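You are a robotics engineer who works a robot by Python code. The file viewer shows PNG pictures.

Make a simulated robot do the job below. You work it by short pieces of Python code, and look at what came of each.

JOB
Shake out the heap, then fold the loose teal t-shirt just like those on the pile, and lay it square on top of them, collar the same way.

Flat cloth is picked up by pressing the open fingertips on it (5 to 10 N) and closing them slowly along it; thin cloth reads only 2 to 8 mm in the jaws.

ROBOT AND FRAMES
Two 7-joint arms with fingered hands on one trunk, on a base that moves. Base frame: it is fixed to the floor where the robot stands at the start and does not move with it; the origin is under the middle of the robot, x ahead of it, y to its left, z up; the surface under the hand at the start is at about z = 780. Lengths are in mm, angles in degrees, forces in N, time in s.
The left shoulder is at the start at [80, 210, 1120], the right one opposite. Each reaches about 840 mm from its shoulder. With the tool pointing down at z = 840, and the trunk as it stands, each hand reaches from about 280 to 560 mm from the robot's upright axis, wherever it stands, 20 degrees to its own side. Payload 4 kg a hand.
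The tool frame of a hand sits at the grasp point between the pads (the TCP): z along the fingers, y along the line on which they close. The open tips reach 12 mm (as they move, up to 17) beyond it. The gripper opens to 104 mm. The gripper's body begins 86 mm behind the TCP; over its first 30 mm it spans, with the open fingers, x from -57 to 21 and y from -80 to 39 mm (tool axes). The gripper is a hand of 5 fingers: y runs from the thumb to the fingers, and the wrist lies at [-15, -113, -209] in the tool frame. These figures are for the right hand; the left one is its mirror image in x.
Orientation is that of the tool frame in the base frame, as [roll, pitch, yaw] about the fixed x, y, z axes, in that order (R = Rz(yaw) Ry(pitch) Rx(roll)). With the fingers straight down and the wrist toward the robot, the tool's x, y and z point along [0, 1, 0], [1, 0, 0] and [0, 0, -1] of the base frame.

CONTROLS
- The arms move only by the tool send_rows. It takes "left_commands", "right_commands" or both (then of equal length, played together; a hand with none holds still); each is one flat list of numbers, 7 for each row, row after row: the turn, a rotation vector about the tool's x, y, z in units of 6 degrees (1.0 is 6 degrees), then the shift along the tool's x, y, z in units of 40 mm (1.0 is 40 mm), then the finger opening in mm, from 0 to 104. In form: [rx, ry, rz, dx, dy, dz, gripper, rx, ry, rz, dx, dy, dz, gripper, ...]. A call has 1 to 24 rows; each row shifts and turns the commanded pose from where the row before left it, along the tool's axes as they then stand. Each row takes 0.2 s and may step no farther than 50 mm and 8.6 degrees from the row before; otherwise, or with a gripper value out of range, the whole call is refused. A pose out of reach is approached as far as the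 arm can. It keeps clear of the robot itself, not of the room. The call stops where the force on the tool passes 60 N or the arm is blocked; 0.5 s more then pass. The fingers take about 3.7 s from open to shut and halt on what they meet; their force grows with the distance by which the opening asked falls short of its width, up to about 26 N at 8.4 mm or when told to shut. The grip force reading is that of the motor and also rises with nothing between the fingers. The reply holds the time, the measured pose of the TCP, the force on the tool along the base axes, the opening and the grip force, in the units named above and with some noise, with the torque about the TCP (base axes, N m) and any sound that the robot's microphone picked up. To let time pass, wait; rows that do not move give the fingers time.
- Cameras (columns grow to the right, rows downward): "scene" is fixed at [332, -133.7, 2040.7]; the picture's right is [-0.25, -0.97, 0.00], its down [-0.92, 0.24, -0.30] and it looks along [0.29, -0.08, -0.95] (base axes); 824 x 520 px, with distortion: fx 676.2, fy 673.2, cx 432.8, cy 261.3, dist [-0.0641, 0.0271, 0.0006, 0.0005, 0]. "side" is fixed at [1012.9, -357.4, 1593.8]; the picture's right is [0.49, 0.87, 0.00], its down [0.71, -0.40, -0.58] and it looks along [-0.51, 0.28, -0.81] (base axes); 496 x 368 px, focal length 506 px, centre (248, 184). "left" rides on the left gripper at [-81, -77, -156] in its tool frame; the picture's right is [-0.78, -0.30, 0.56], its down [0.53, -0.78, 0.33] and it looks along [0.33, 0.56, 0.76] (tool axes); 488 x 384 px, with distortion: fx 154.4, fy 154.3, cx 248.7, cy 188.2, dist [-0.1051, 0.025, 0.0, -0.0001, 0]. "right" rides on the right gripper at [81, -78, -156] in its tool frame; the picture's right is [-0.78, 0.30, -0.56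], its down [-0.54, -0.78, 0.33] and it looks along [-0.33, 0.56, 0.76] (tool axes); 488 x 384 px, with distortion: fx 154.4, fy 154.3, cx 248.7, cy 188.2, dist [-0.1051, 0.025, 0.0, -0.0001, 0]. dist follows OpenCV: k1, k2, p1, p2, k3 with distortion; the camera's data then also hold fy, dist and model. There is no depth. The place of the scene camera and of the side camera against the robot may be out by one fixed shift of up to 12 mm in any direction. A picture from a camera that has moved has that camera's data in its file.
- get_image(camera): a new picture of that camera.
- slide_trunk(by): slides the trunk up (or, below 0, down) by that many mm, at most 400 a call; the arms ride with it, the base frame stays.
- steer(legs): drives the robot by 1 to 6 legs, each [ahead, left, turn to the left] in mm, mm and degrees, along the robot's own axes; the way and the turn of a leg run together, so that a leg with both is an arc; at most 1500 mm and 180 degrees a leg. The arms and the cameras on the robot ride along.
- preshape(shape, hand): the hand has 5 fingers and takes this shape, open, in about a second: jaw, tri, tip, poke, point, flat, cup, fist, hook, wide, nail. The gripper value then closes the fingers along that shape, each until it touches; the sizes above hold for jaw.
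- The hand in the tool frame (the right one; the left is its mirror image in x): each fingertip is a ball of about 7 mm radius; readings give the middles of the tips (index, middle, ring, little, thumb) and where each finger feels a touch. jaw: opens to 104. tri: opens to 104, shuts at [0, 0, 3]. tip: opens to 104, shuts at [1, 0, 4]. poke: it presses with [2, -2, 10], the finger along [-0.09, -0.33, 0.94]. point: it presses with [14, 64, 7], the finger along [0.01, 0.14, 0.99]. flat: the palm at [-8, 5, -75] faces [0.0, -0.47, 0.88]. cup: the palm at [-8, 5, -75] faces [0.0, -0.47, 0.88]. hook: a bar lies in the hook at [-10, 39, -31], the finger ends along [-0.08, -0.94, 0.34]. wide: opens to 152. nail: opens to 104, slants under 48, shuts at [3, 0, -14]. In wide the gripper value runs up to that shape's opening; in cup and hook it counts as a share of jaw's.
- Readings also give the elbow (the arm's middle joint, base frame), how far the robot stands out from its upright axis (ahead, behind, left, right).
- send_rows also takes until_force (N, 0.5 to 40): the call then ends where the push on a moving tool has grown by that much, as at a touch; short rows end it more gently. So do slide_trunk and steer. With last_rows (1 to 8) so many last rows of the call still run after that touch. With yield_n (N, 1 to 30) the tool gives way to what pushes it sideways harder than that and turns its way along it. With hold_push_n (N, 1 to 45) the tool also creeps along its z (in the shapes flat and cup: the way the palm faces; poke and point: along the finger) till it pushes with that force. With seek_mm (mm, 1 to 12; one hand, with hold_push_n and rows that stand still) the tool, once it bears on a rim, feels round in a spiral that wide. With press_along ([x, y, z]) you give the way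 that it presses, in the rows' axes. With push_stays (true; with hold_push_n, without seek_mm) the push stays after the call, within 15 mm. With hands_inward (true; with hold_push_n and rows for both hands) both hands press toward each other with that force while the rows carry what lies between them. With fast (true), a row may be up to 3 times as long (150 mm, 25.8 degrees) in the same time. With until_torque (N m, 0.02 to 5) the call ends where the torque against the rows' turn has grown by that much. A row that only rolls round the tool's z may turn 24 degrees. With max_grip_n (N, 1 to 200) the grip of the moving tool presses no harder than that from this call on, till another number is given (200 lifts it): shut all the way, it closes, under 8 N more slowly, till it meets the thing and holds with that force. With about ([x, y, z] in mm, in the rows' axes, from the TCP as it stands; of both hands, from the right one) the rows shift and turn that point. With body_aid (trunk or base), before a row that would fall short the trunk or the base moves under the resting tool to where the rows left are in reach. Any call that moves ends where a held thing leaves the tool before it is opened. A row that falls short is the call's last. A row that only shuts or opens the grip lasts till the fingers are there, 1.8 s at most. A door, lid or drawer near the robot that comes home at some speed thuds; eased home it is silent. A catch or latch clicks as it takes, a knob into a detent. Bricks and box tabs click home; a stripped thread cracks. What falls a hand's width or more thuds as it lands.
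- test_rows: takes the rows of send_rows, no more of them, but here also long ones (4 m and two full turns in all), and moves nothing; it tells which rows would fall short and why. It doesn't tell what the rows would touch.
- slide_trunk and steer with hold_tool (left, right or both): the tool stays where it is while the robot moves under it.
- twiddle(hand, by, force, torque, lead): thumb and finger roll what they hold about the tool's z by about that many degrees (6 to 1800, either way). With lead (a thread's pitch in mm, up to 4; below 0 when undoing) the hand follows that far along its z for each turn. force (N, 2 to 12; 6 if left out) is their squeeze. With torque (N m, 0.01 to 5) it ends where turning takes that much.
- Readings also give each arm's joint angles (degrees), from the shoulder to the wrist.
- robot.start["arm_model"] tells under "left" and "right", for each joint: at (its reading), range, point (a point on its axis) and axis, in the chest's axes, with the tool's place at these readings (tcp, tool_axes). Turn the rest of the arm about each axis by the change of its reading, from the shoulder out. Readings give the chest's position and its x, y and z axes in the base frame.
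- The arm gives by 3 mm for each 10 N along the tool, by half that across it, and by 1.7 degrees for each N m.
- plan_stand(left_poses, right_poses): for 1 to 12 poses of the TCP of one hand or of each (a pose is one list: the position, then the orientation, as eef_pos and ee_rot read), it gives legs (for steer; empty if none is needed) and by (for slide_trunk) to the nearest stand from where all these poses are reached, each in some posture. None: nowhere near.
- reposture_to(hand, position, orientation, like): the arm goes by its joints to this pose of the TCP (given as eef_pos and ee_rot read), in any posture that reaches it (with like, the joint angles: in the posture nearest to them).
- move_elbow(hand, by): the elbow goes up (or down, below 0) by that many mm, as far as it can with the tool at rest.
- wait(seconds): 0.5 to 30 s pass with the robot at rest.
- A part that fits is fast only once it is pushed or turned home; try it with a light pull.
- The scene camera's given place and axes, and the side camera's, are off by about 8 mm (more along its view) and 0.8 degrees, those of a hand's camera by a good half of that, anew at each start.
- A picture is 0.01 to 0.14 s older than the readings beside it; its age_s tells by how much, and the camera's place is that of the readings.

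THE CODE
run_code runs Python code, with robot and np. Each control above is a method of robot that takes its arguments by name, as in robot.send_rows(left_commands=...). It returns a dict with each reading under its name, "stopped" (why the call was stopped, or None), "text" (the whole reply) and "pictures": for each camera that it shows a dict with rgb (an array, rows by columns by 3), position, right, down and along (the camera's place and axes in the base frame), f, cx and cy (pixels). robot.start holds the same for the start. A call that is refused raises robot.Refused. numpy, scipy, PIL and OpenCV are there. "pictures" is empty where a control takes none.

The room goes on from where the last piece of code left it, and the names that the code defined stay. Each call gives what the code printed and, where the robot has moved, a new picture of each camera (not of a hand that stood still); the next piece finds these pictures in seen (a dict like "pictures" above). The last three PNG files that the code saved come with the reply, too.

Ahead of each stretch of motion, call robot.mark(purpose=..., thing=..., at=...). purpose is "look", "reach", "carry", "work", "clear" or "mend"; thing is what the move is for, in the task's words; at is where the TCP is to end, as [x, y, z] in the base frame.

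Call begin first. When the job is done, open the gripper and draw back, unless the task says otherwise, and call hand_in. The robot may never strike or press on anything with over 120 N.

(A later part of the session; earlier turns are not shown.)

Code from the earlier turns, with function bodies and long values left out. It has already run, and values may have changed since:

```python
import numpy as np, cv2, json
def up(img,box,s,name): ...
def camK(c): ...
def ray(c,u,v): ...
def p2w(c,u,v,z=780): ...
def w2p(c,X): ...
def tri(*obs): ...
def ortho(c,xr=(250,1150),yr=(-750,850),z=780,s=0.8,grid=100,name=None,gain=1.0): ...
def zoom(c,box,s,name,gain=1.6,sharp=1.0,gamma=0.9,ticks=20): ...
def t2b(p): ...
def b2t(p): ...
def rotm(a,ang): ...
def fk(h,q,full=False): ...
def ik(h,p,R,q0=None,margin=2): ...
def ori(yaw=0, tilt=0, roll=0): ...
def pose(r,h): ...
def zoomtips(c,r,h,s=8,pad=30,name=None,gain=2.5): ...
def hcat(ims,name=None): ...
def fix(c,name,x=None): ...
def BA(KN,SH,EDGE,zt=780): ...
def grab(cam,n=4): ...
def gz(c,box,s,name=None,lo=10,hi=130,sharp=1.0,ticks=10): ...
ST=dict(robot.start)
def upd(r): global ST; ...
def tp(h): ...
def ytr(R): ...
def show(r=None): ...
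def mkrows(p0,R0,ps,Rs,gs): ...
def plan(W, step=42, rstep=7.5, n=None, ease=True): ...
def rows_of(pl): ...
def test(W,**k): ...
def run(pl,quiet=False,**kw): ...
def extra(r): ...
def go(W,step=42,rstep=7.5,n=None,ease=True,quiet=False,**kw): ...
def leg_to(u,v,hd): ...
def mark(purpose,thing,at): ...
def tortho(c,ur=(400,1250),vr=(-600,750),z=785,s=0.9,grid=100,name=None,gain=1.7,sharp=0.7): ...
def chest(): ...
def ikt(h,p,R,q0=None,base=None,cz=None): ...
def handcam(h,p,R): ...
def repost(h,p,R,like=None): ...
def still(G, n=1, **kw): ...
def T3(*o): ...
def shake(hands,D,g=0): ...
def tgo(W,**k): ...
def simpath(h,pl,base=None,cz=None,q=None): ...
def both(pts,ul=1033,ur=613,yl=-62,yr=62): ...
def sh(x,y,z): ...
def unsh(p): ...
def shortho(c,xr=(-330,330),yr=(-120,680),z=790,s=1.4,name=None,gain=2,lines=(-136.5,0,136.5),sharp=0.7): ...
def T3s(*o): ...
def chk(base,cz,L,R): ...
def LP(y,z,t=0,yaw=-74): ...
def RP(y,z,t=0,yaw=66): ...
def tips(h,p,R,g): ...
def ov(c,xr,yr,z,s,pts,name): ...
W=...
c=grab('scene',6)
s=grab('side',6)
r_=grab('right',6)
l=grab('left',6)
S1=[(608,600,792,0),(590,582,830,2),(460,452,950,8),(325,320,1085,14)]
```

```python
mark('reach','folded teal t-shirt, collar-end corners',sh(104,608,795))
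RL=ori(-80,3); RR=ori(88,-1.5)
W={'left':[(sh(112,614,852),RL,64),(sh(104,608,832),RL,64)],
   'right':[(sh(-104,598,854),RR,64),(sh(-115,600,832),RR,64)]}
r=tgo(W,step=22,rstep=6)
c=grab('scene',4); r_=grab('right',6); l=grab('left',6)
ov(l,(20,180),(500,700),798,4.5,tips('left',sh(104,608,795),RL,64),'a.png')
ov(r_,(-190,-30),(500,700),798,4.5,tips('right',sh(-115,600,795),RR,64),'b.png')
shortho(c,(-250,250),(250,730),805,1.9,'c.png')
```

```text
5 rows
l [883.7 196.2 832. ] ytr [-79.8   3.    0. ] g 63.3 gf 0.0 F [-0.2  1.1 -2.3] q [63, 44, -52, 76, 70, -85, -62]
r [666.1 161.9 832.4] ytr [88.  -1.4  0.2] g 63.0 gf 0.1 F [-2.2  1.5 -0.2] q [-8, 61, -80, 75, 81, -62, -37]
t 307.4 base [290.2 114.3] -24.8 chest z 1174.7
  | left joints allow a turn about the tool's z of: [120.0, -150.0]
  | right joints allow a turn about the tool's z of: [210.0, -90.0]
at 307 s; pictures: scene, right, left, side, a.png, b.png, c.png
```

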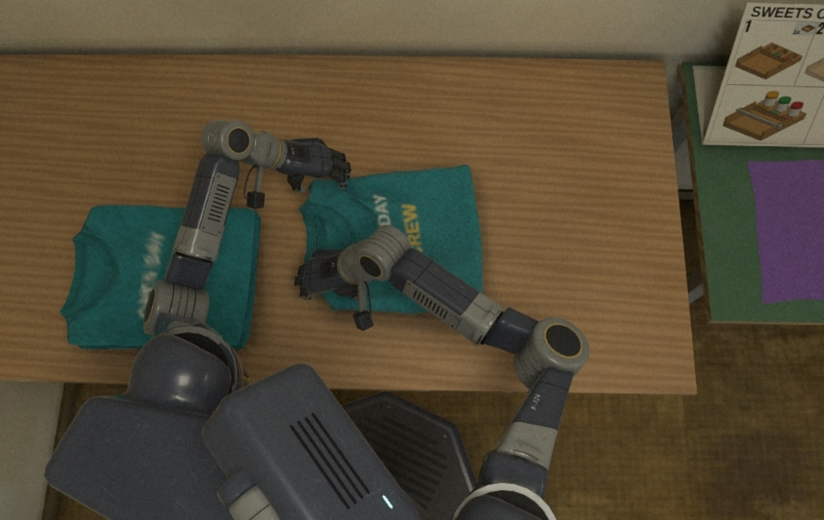

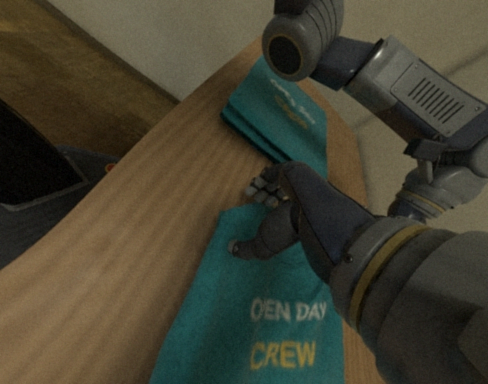

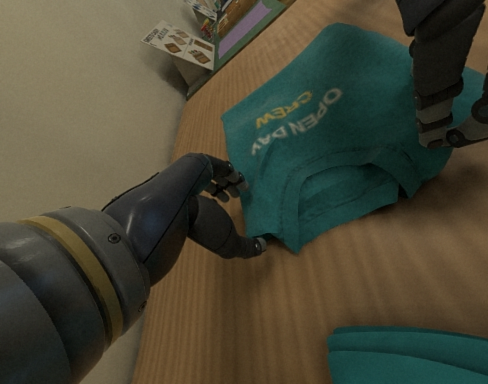

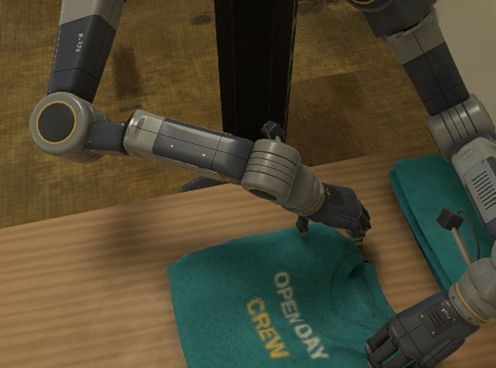

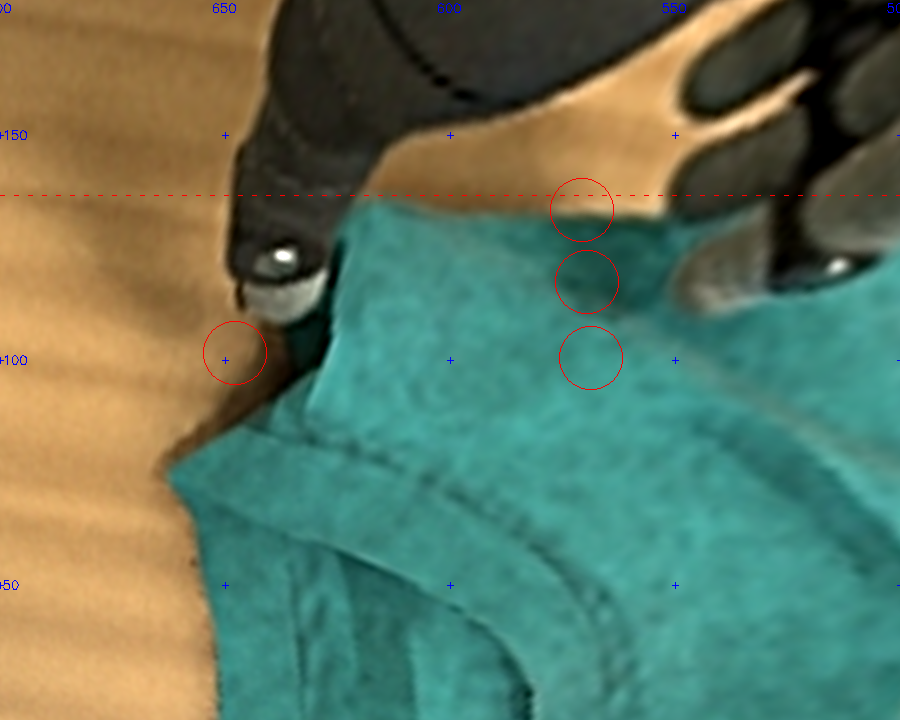

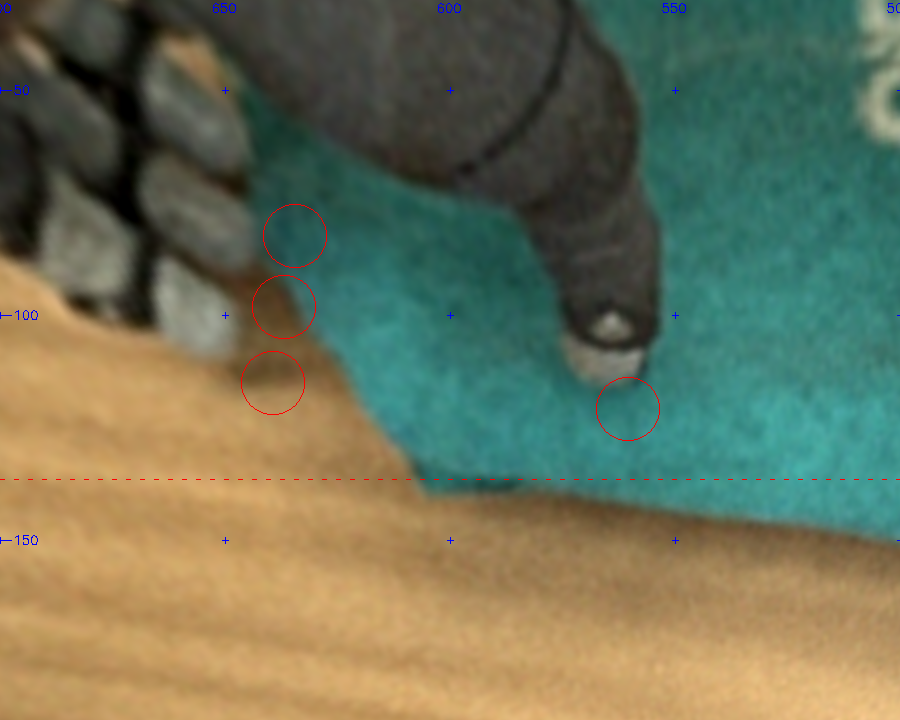

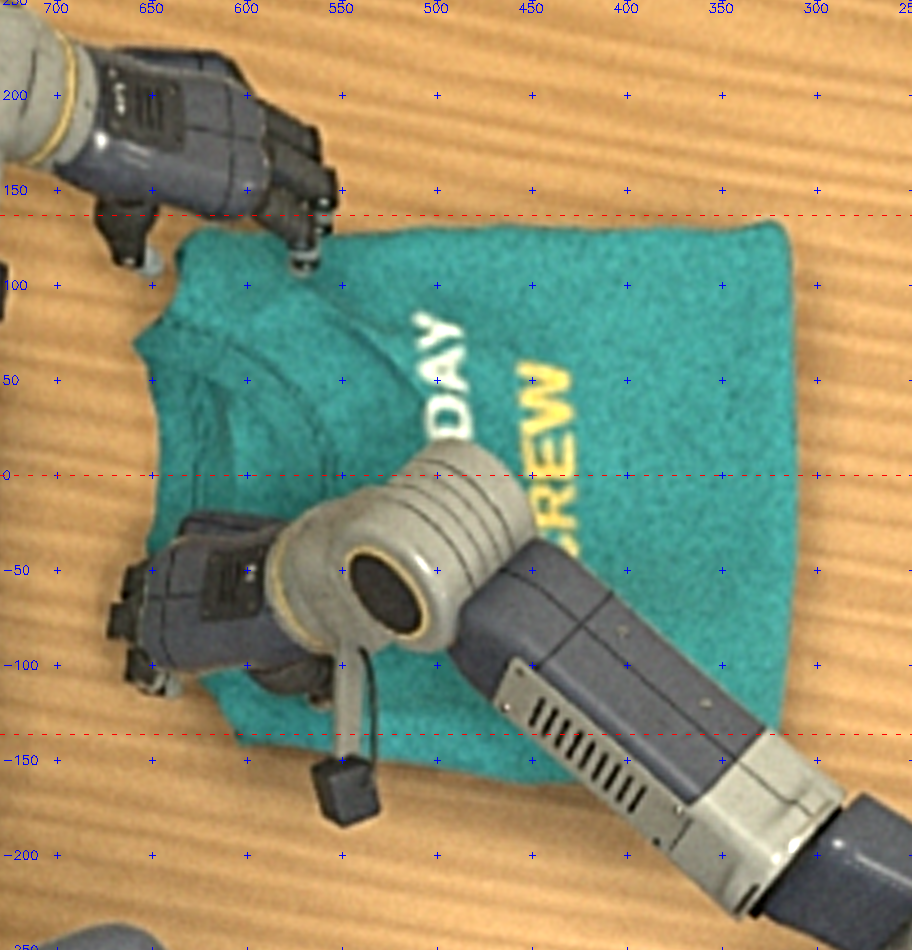

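```python
PL=(101,608); PR=(-113,601)
W={'left':[(sh(*PL,810),RL,64)],'right':[(sh(*PR,810),RR,64)]}
r=go(W,step=11,quiet=True)
W={'left':[(sh(*PL,792),RL,64)],'right':[(sh(*PR,792),RR,64)]}
r=go(W,step=4,ease=False,until_force=7)
G=[64,64,64,64,57,50,43,36,29,22,15,8,0,0,0,0]
r=still({'left':G,'right':G},hold_push_n=8)
c=grab('scene',4); r_=grab('right',4); l=grab('left',4)
shortho(c,(-250,250),(250,730),805,1.9,'a.png')
zoom(r_,(150,130,350,300),4.5,'b.png',1.5,ticks=20)
zoom(l,(180,100,460,300),3.6,'c.png',1.5,ticks=20)
```

```text
5 rows
STOPPED stopped in row 5 (right hand): the force on the tool changed by as much as was asked; the commanded pose now lies on the row's line, as far along as the tool got
l [880.9 194.9 799.8] ytr [-79.9   3.3   0. ] g 63.3 gf 0.1 F [0.5 0.2 1.9] q [63, 40, -53, 74, 68, -83, -66]
r [669.4 164.  800.9] ytr [88.  -1.7 -0.2] g 62.3 gf 0.0 F [ 2.1 -1.5  3.2] q [-10, 58, -80, 71, 79, -59, -40]
t 310.1 base [290.2 114.3] -24.8 chest z 1174.6
  | left joints allow a turn about the tool's z of: [120.0, -160.0]
  | right joints allow a turn about the tool's z of: [200.0, -80.0]
  | stopped in row 5 (right hand): the force on the tool changed by as much as was asked; the commanded pose now lies on the row's line, as far along as the tool got
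l [881.5 194.5 799.7] ytr [-79.8   3.4   0.2] g 7.3 gf 25.6 F [ 3.5 -1.7  8.9] q [62, 40, -53, 73, 68, -82, -67]
r [670.2 164.6 795.8] ytr [88.  -1.1 -0.4] g 11.5 gf 26.3 F [-0.1 -1.1  8.4] q [-10, 57, -80, 70, 79, -59, -42]
t 317.1 base [290.2 114.3] -24.8 chest z 1174.8
  | left_mean force: [0.57, -1.32, 7.89]
  | right_mean force: [0.23, -0.6, 7.06]
  | left joints allow a turn about the tool's z of: [120.0, -160.0]
  | right joints allow a turn about the tool's z of: [190.0, -80.0]
at 317 s; pictures: scene, right, left, side, a.png, b.png, c.png
```

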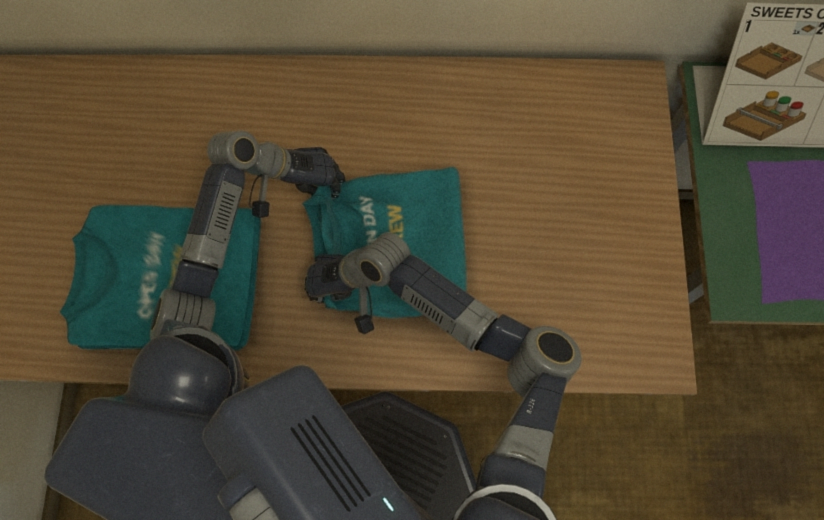

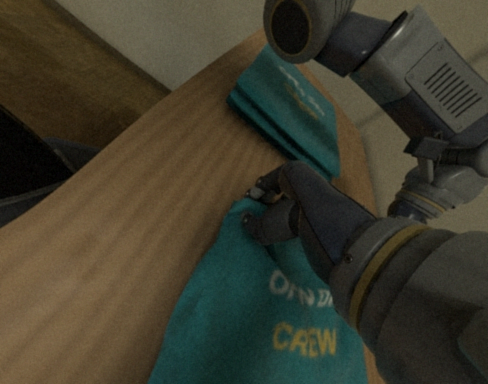

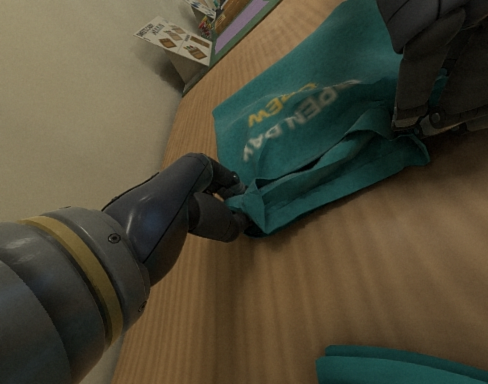

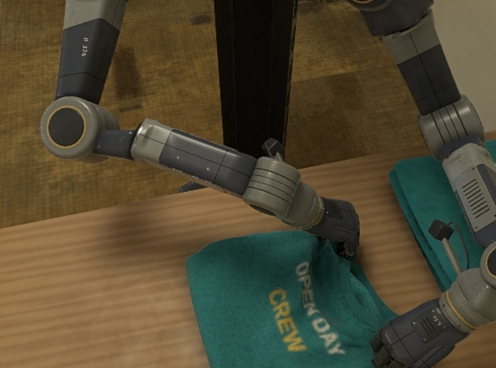

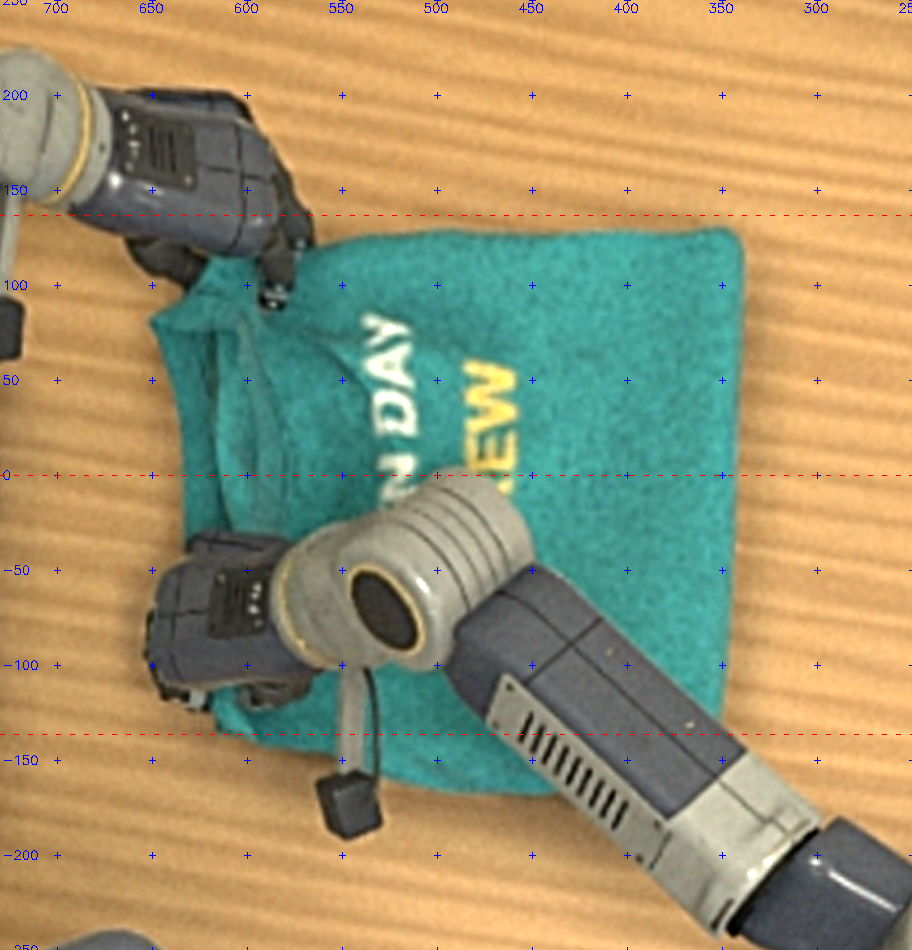

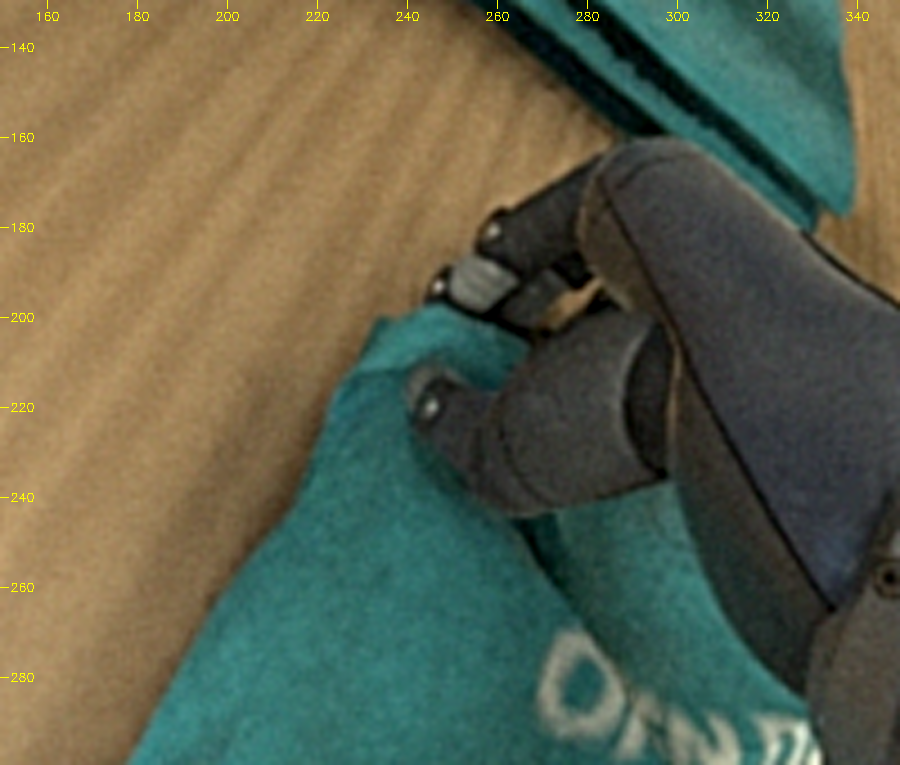

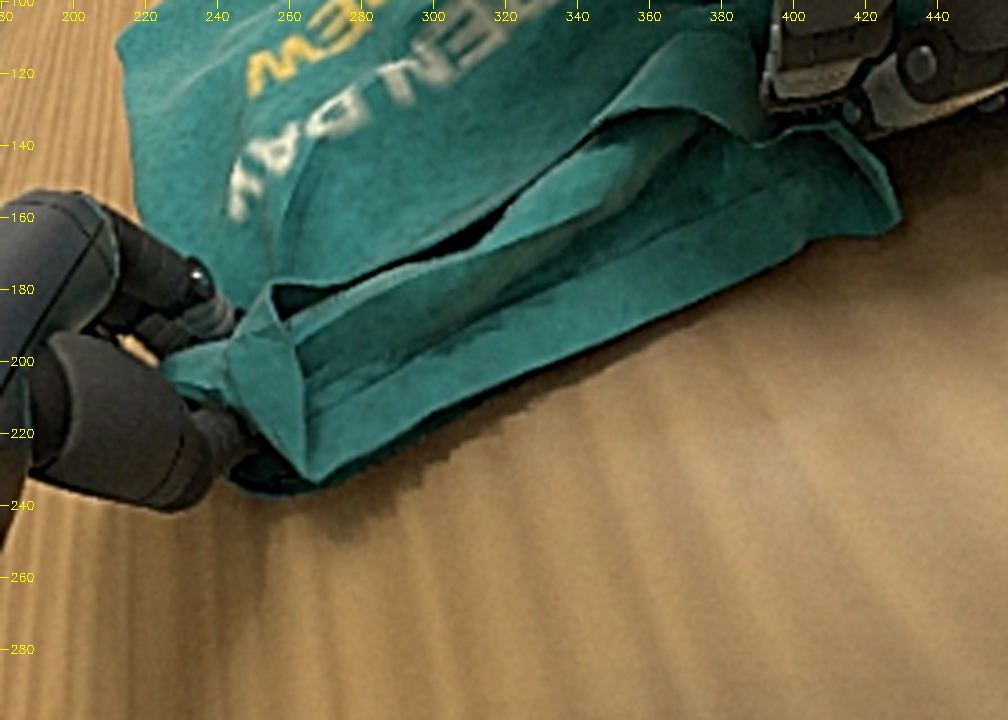

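```python
mark('carry','folded teal t-shirt, onto the pile',np.array([698,585,850.]))
W={'left':[(sh(PL[0],604,832),RL,0)],'right':[(sh(PR[0],597,830),RR,0)]}
r=go(W,step=10)
c=grab('scene',4); r_=grab('right',6); l=grab('left',6); s=grab('side',4)
zoom(s,(270,200,420,368),5.5,'a.png',1.8,ticks=10)
zoom(r_,(150,130,350,300),4.5,'b.png',1.7,ticks=20)
zoom(l,(180,100,460,300),3.6,'c.png',1.8,ticks=20)
```

```text
4 rows
l [880.6 191.6 827.8] ytr [-80.2   2.9  -0.3] g 2.4 gf 26.2 F [ 1.3  0.5 -0.1] q [62, 43, -52, 76, 69, -86, -63]
r [668.8 160.4 826.2] ytr [88.1 -1.6  0.2] g 8.4 gf 26.7 F [ 1.5 -0.1 -2.4] q [-9, 60, -79, 74, 79, -62, -39]
t 318.7 base [290.1 114.2] -24.8 chest z 1174.7
  | left joints allow a turn about the tool's z of: [120.0, -150.0]
  | right joints allow a turn about the tool's z of: [210.0, -90.0]
at 321 s; pictures: scene, right, left, side, a.png, b.png, c.png
```

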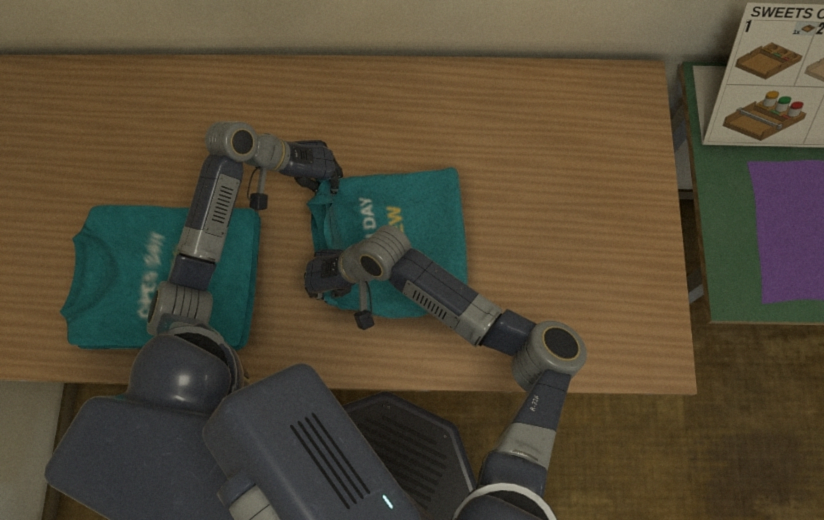

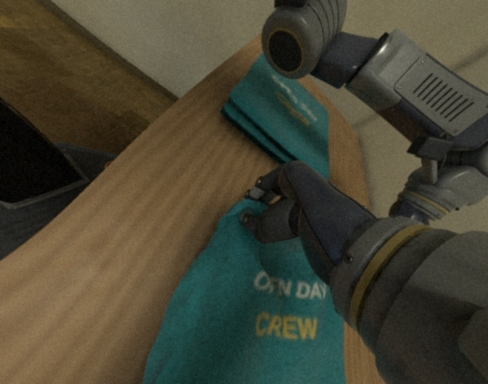

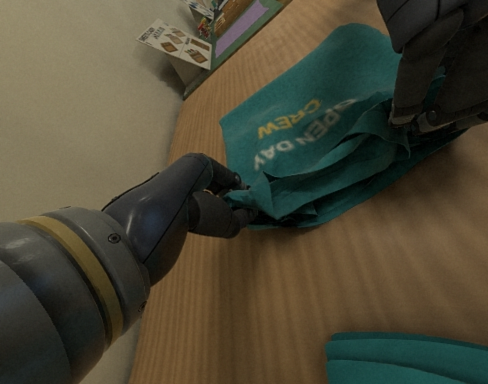

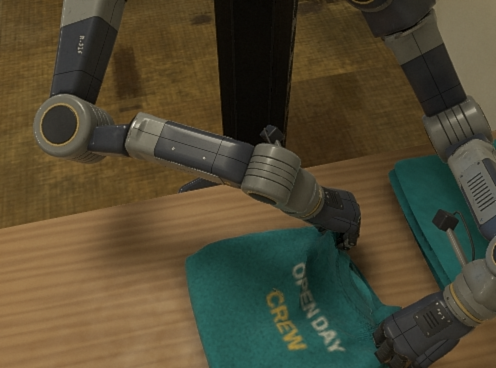

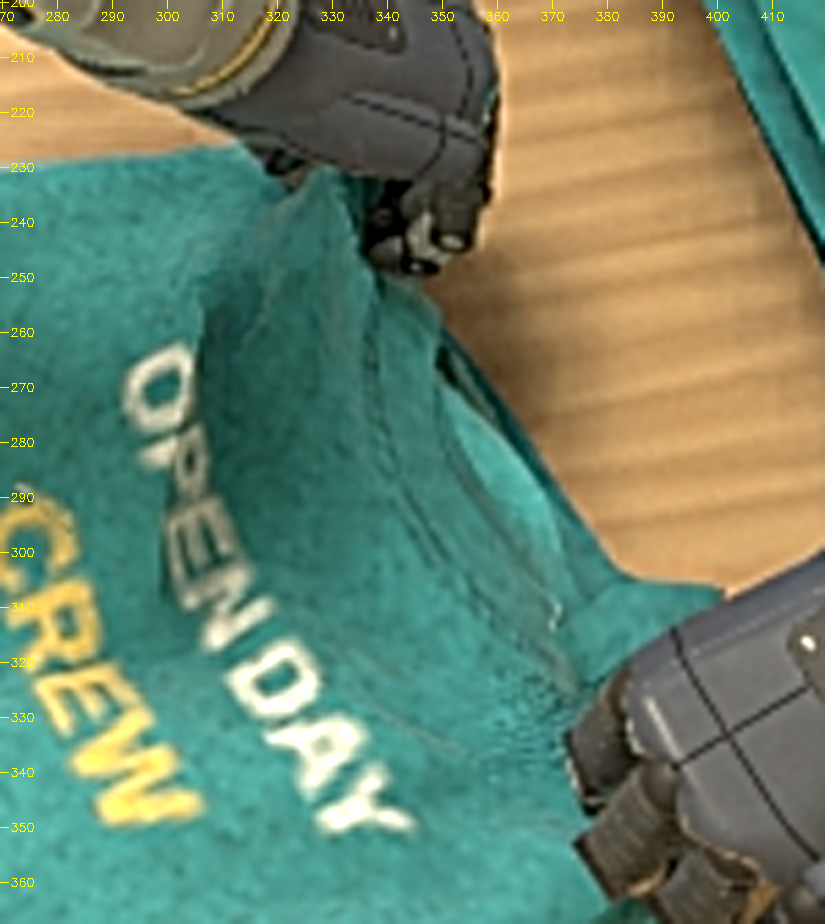

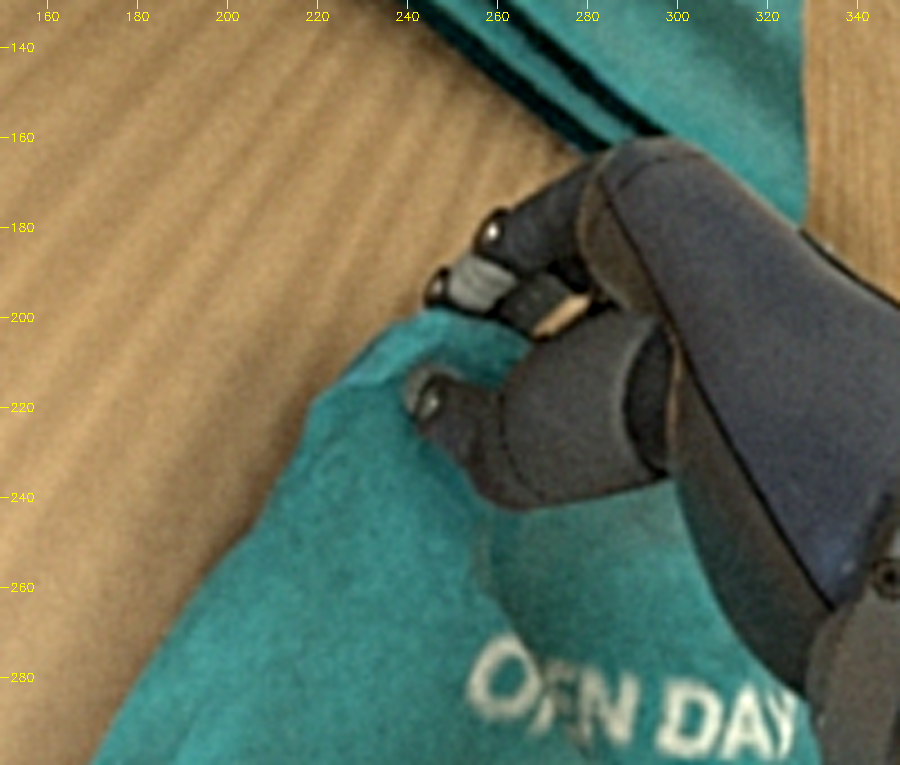

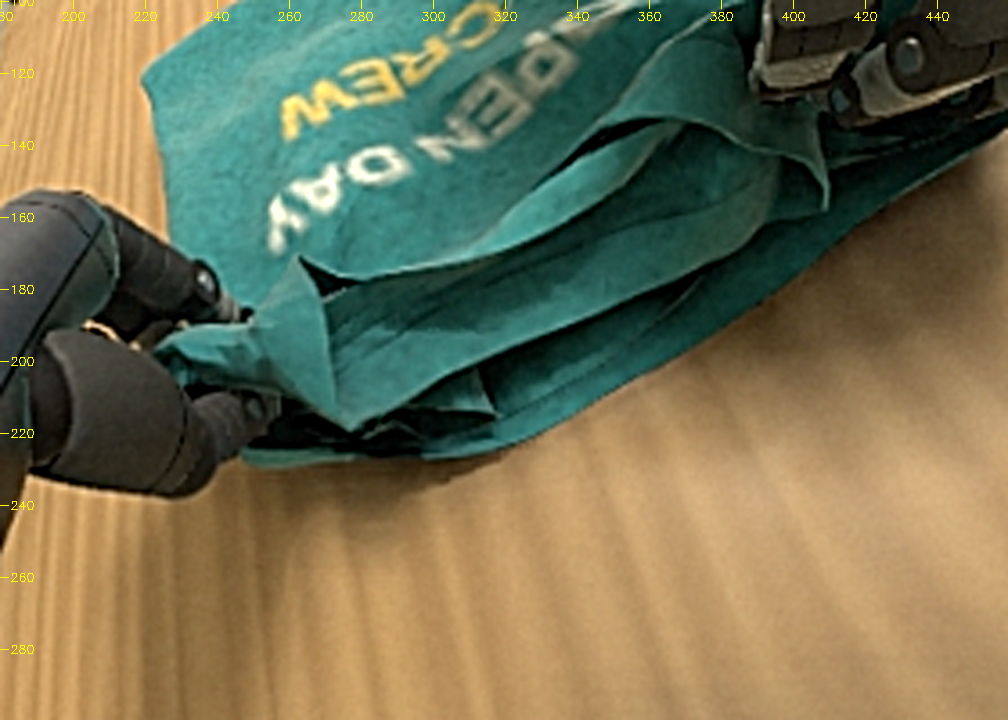

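```python
W={'left':[(sh(PL[0],578,878),ori(-80,4),0)],'right':[(sh(PR[0],573,877),ori(88,-1.5),0)]}
r=go(W,step=14)
c=grab('scene',4); r_=grab('right',6); l=grab('left',6); s=grab('side',4)
zoom(c,(270,140,500,340),4.5,'a.png',1.8,ticks=10)
zoom(r_,(130,130,350,330),4.5,'b.png',1.7,ticks=20)
zoom(l,(180,100,488,300),3.4,'c.png',2.0,ticks=20)
```

```text
5 rows
l [884.1 166.1 877.8] ytr [-80.2   3.5  -0.1] g 0.3 gf 26.3 F [-0.5  0.6 -1. ] q [58, 47, -49, 80, 71, -88, -55]
r [672.4 136.1 877. ] ytr [88.1 -1.6  0.2] g 8.4 gf 25.9 F [ 0.3 -0.2 -0.5] q [-5, 65, -76, 79, 83, -68, -37]
t 322.8 base [290.2 114.3] -24.8 chest z 1174.4
  | left joints allow a turn about the tool's z of: [130.0, -130.0]
  | right joints allow a turn about the tool's z of: [210.0, -120.0]
at 325 s; pictures: scene, right, left, side, a.png, b.png, c.png
```

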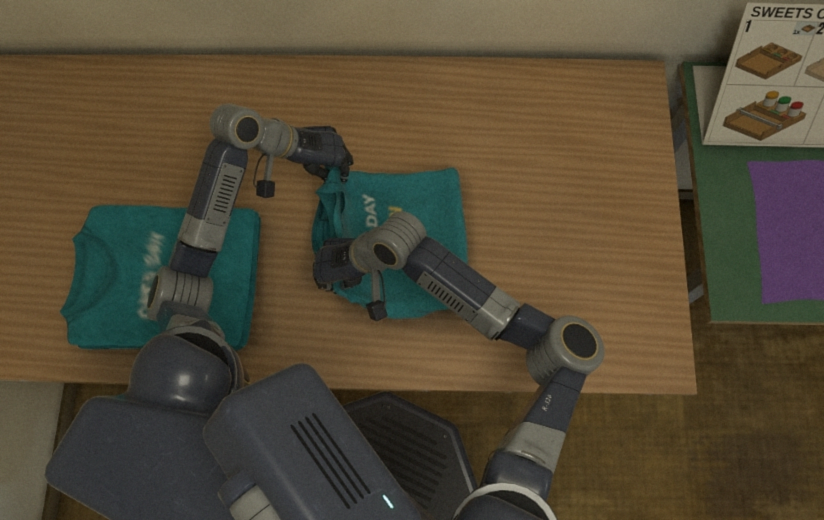

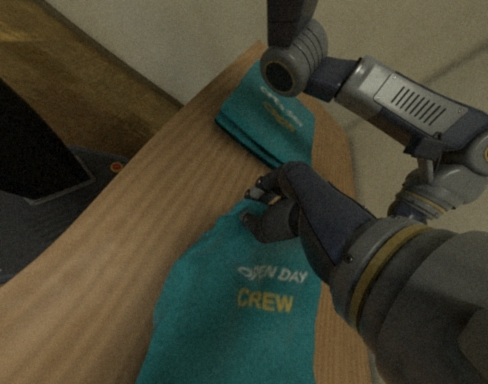

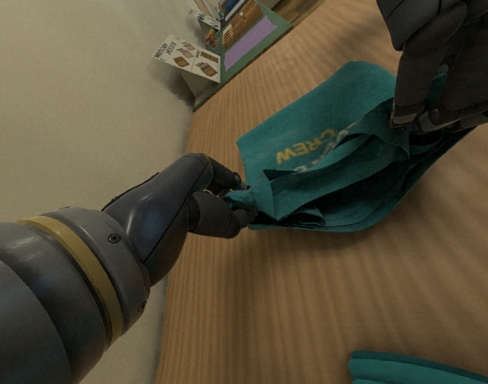

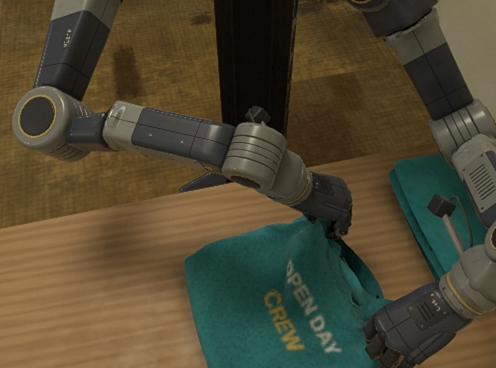

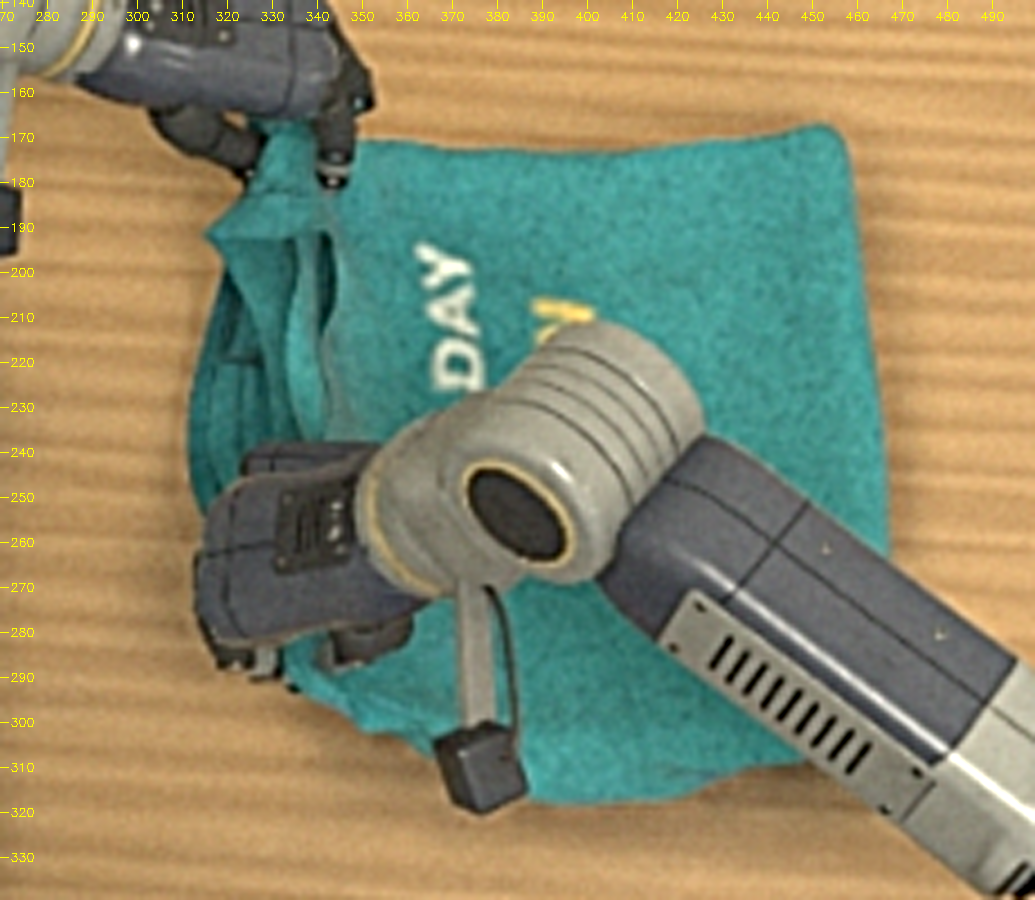

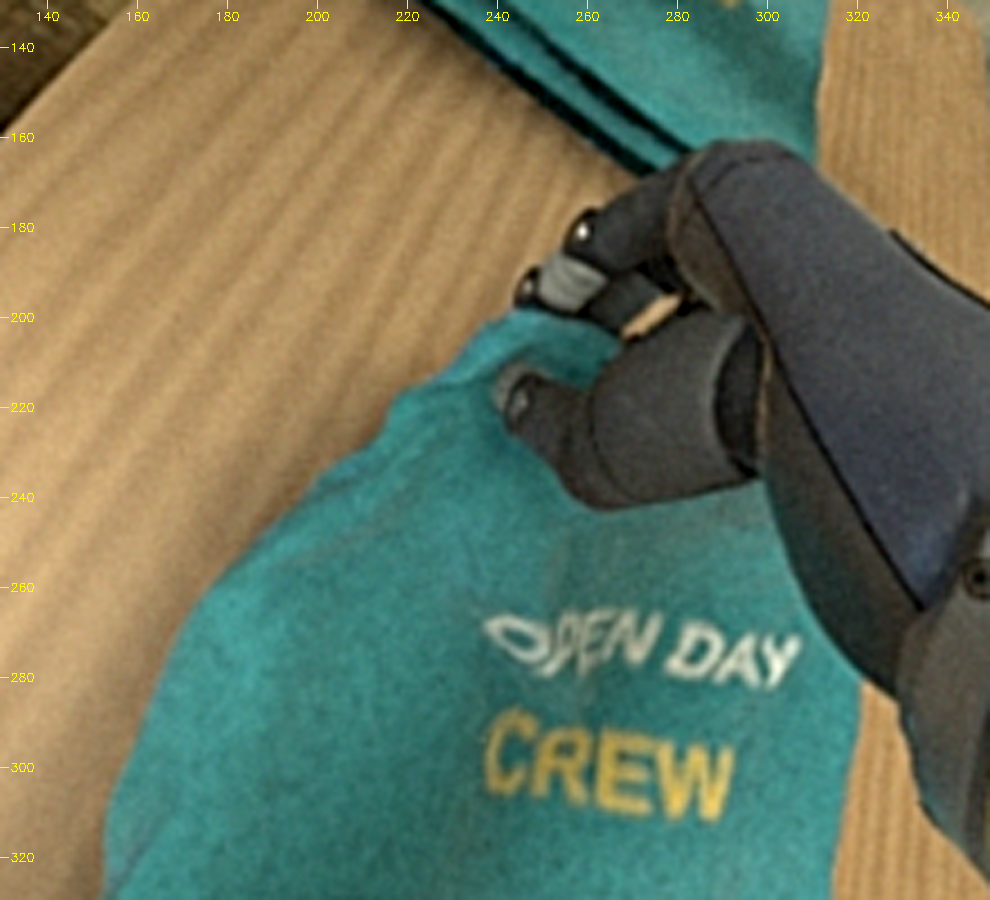

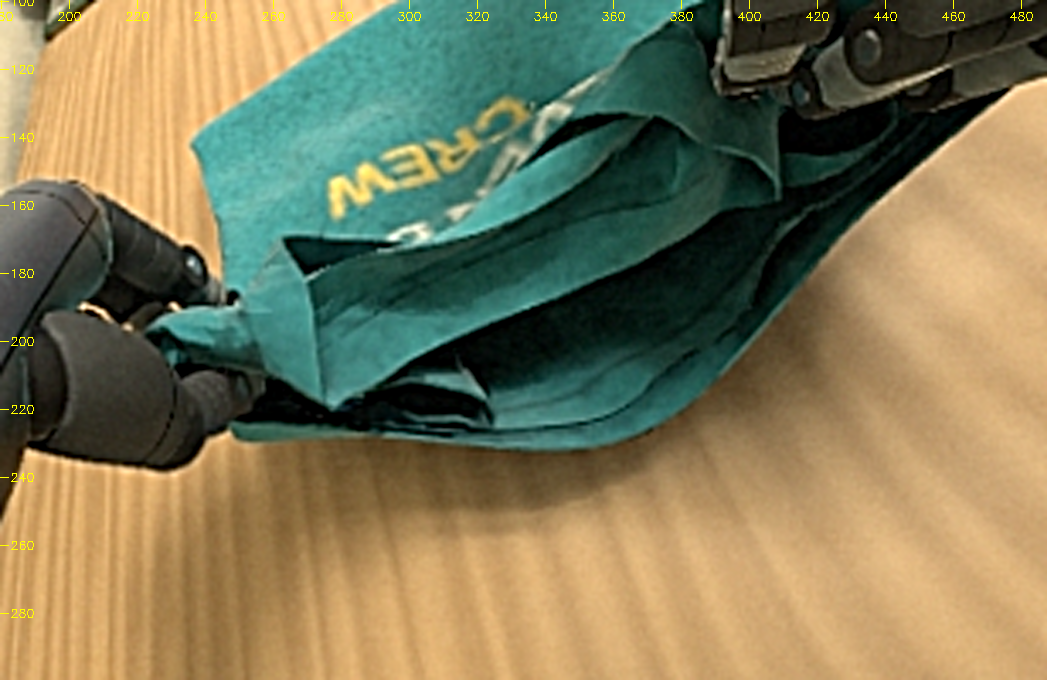

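```python
W={'left':[(sh(PL[0],490,960),ori(-80,7),0),(sh(PL[0],385,1048),ori(-80,10),0),(sh(PL[0],368,1080),ori(-80,10),0)],
   'right':[(sh(PR[0],488,960),ori(87,-2),0),(sh(PR[0],385,1048),ori(86,-3),0),(sh(PR[0],368,1080),ori(86,-3),0)]}
r=tgo(W,step=22)
c=grab('scene',4); r_=grab('right',6); l=grab('left',6); s=grab('side',4)
zoom(c,(300,60,560,340),3.6,'a.png',1.8,ticks=10)
zoom(r_,(130,130,350,330),4.5,'b.png',1.7,ticks=20)
zoom(l,(180,100,488,330),3.4,'c.png',2.0,ticks=20)
```

```text
14 rows
l [ 908.1  -42.7 1080.7] ytr [-79.9  10.1   0.2] g 0.3 gf 26.2 F [1.4 0.7 0.6] q [27, 76, -42, 67, 76, -83, -27]
r [ 694.8  -67.  1080.5] ytr [86.2 -3.2  0. ] g 8.4 gf 26.4 F [ 1.3 -0.5 -2.3] q [16, 86, -57, 77, 104, -98, -45]
t 332.4 base [290.2 114.3] -24.8 chest z 1174.9
  | left joints allow a turn about the tool's z of: [60.0, -160.0]
  | right joints allow a turn about the tool's z of: [150.0, -60.0]
at 335 s; pictures: scene, right, left, side, a.png, b.png, c.png
```

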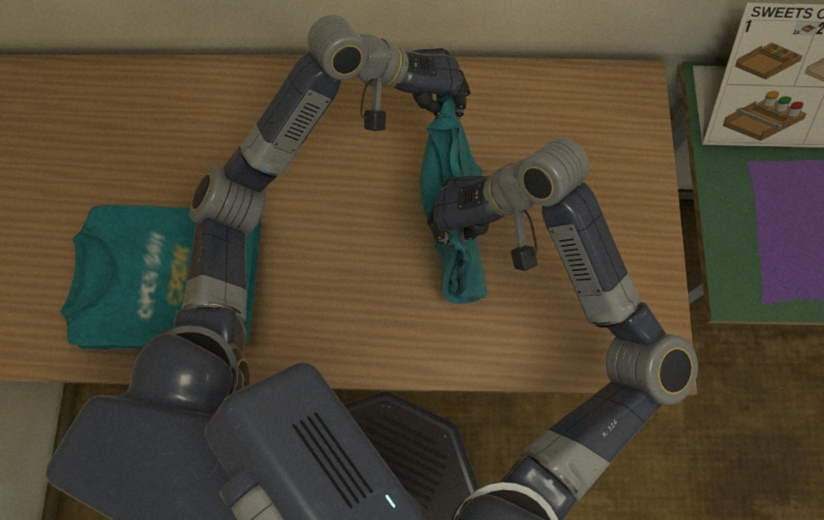

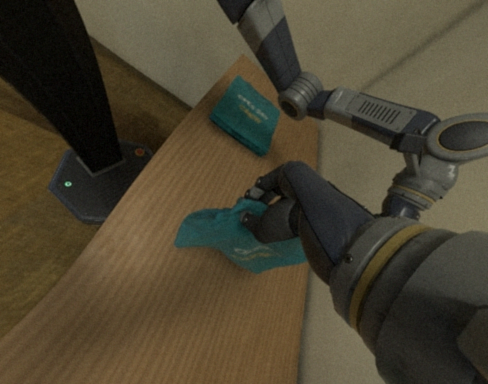

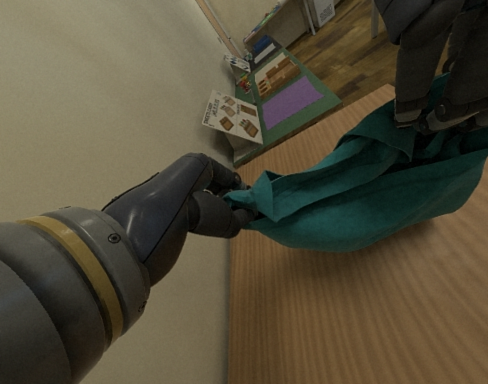

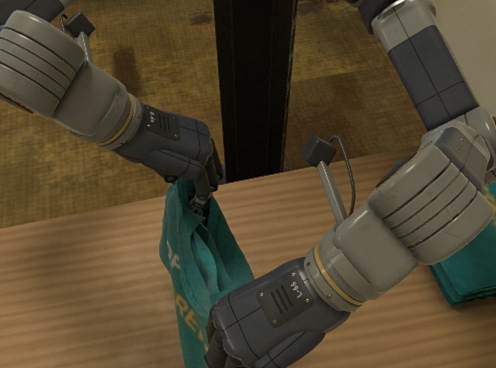

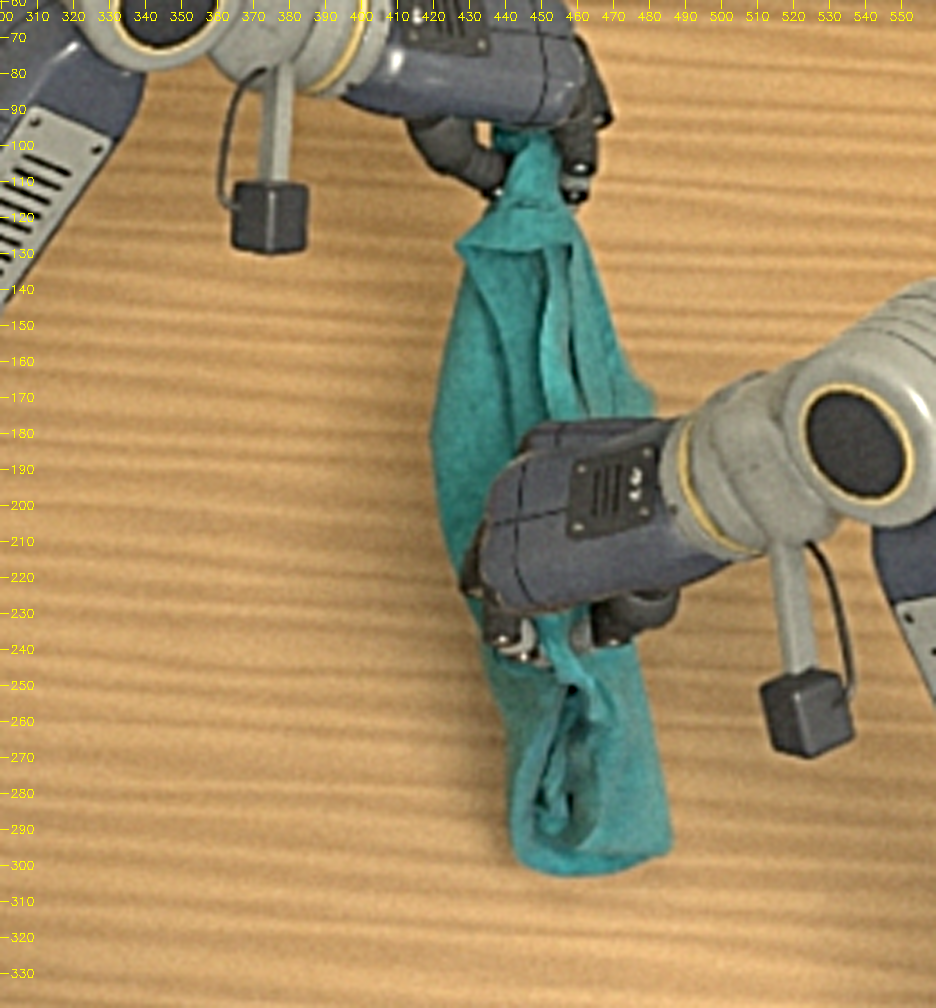

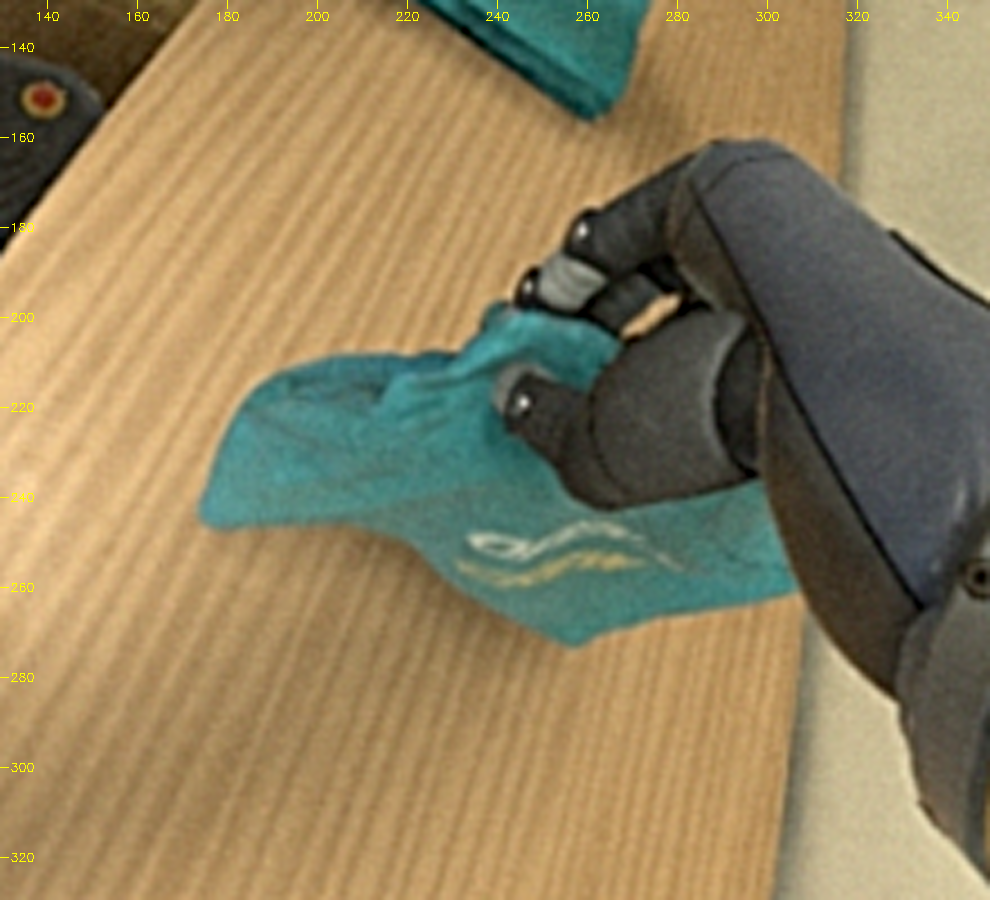

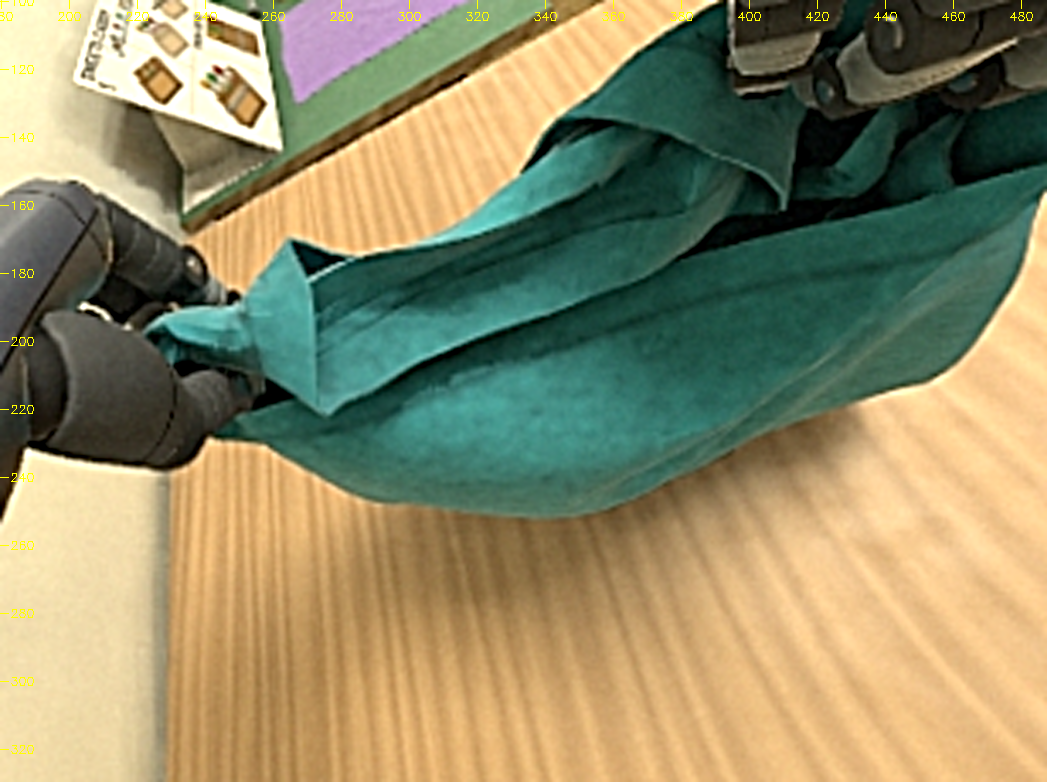

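```python
print('near -y corner',T3s((c,486,297),(r_,175,246)))
print('near +y corner',T3s((c,445,299),(r_,188,214)))
print('near +y corner L',T3s((c,445,299),(l,456,210)))
zoom(s,(140,160,280,368),4.5,'a.png',1.8,ticks=10)
for h in ['left','right']: print(h,tp(h)[0],unsh(tp(h)[0]))
# predicted pixels of points under the hands at several heights
for z in (780,800,820,840):
    print(z, np.round(w2p(r_,t2b(sh(-145,330,z)))), np.round(w2p(c,t2b(sh(-145,330,z)))))
```

```text
near -y corner ([-151.0, 319.0], 837, [1.8, 1.8])
near +y corner ([-152.0, 395.0], 861, [3.1, 3.1])
near +y corner L ([-151.0, 394.0], 846, [0.3, 0.3])
left [ 908.1  -42.7 1080.7] [101.  368.2]
right [ 694.8  -67.  1080.5] [-113.7  368.5]
780 [175. 242.] [477. 301.]
800 [176. 242.] [478. 299.]
820 [177. 242.] [478. 296.]
840 [179. 242.] [479. 293.]
at 335 s; pictures: a.png
```

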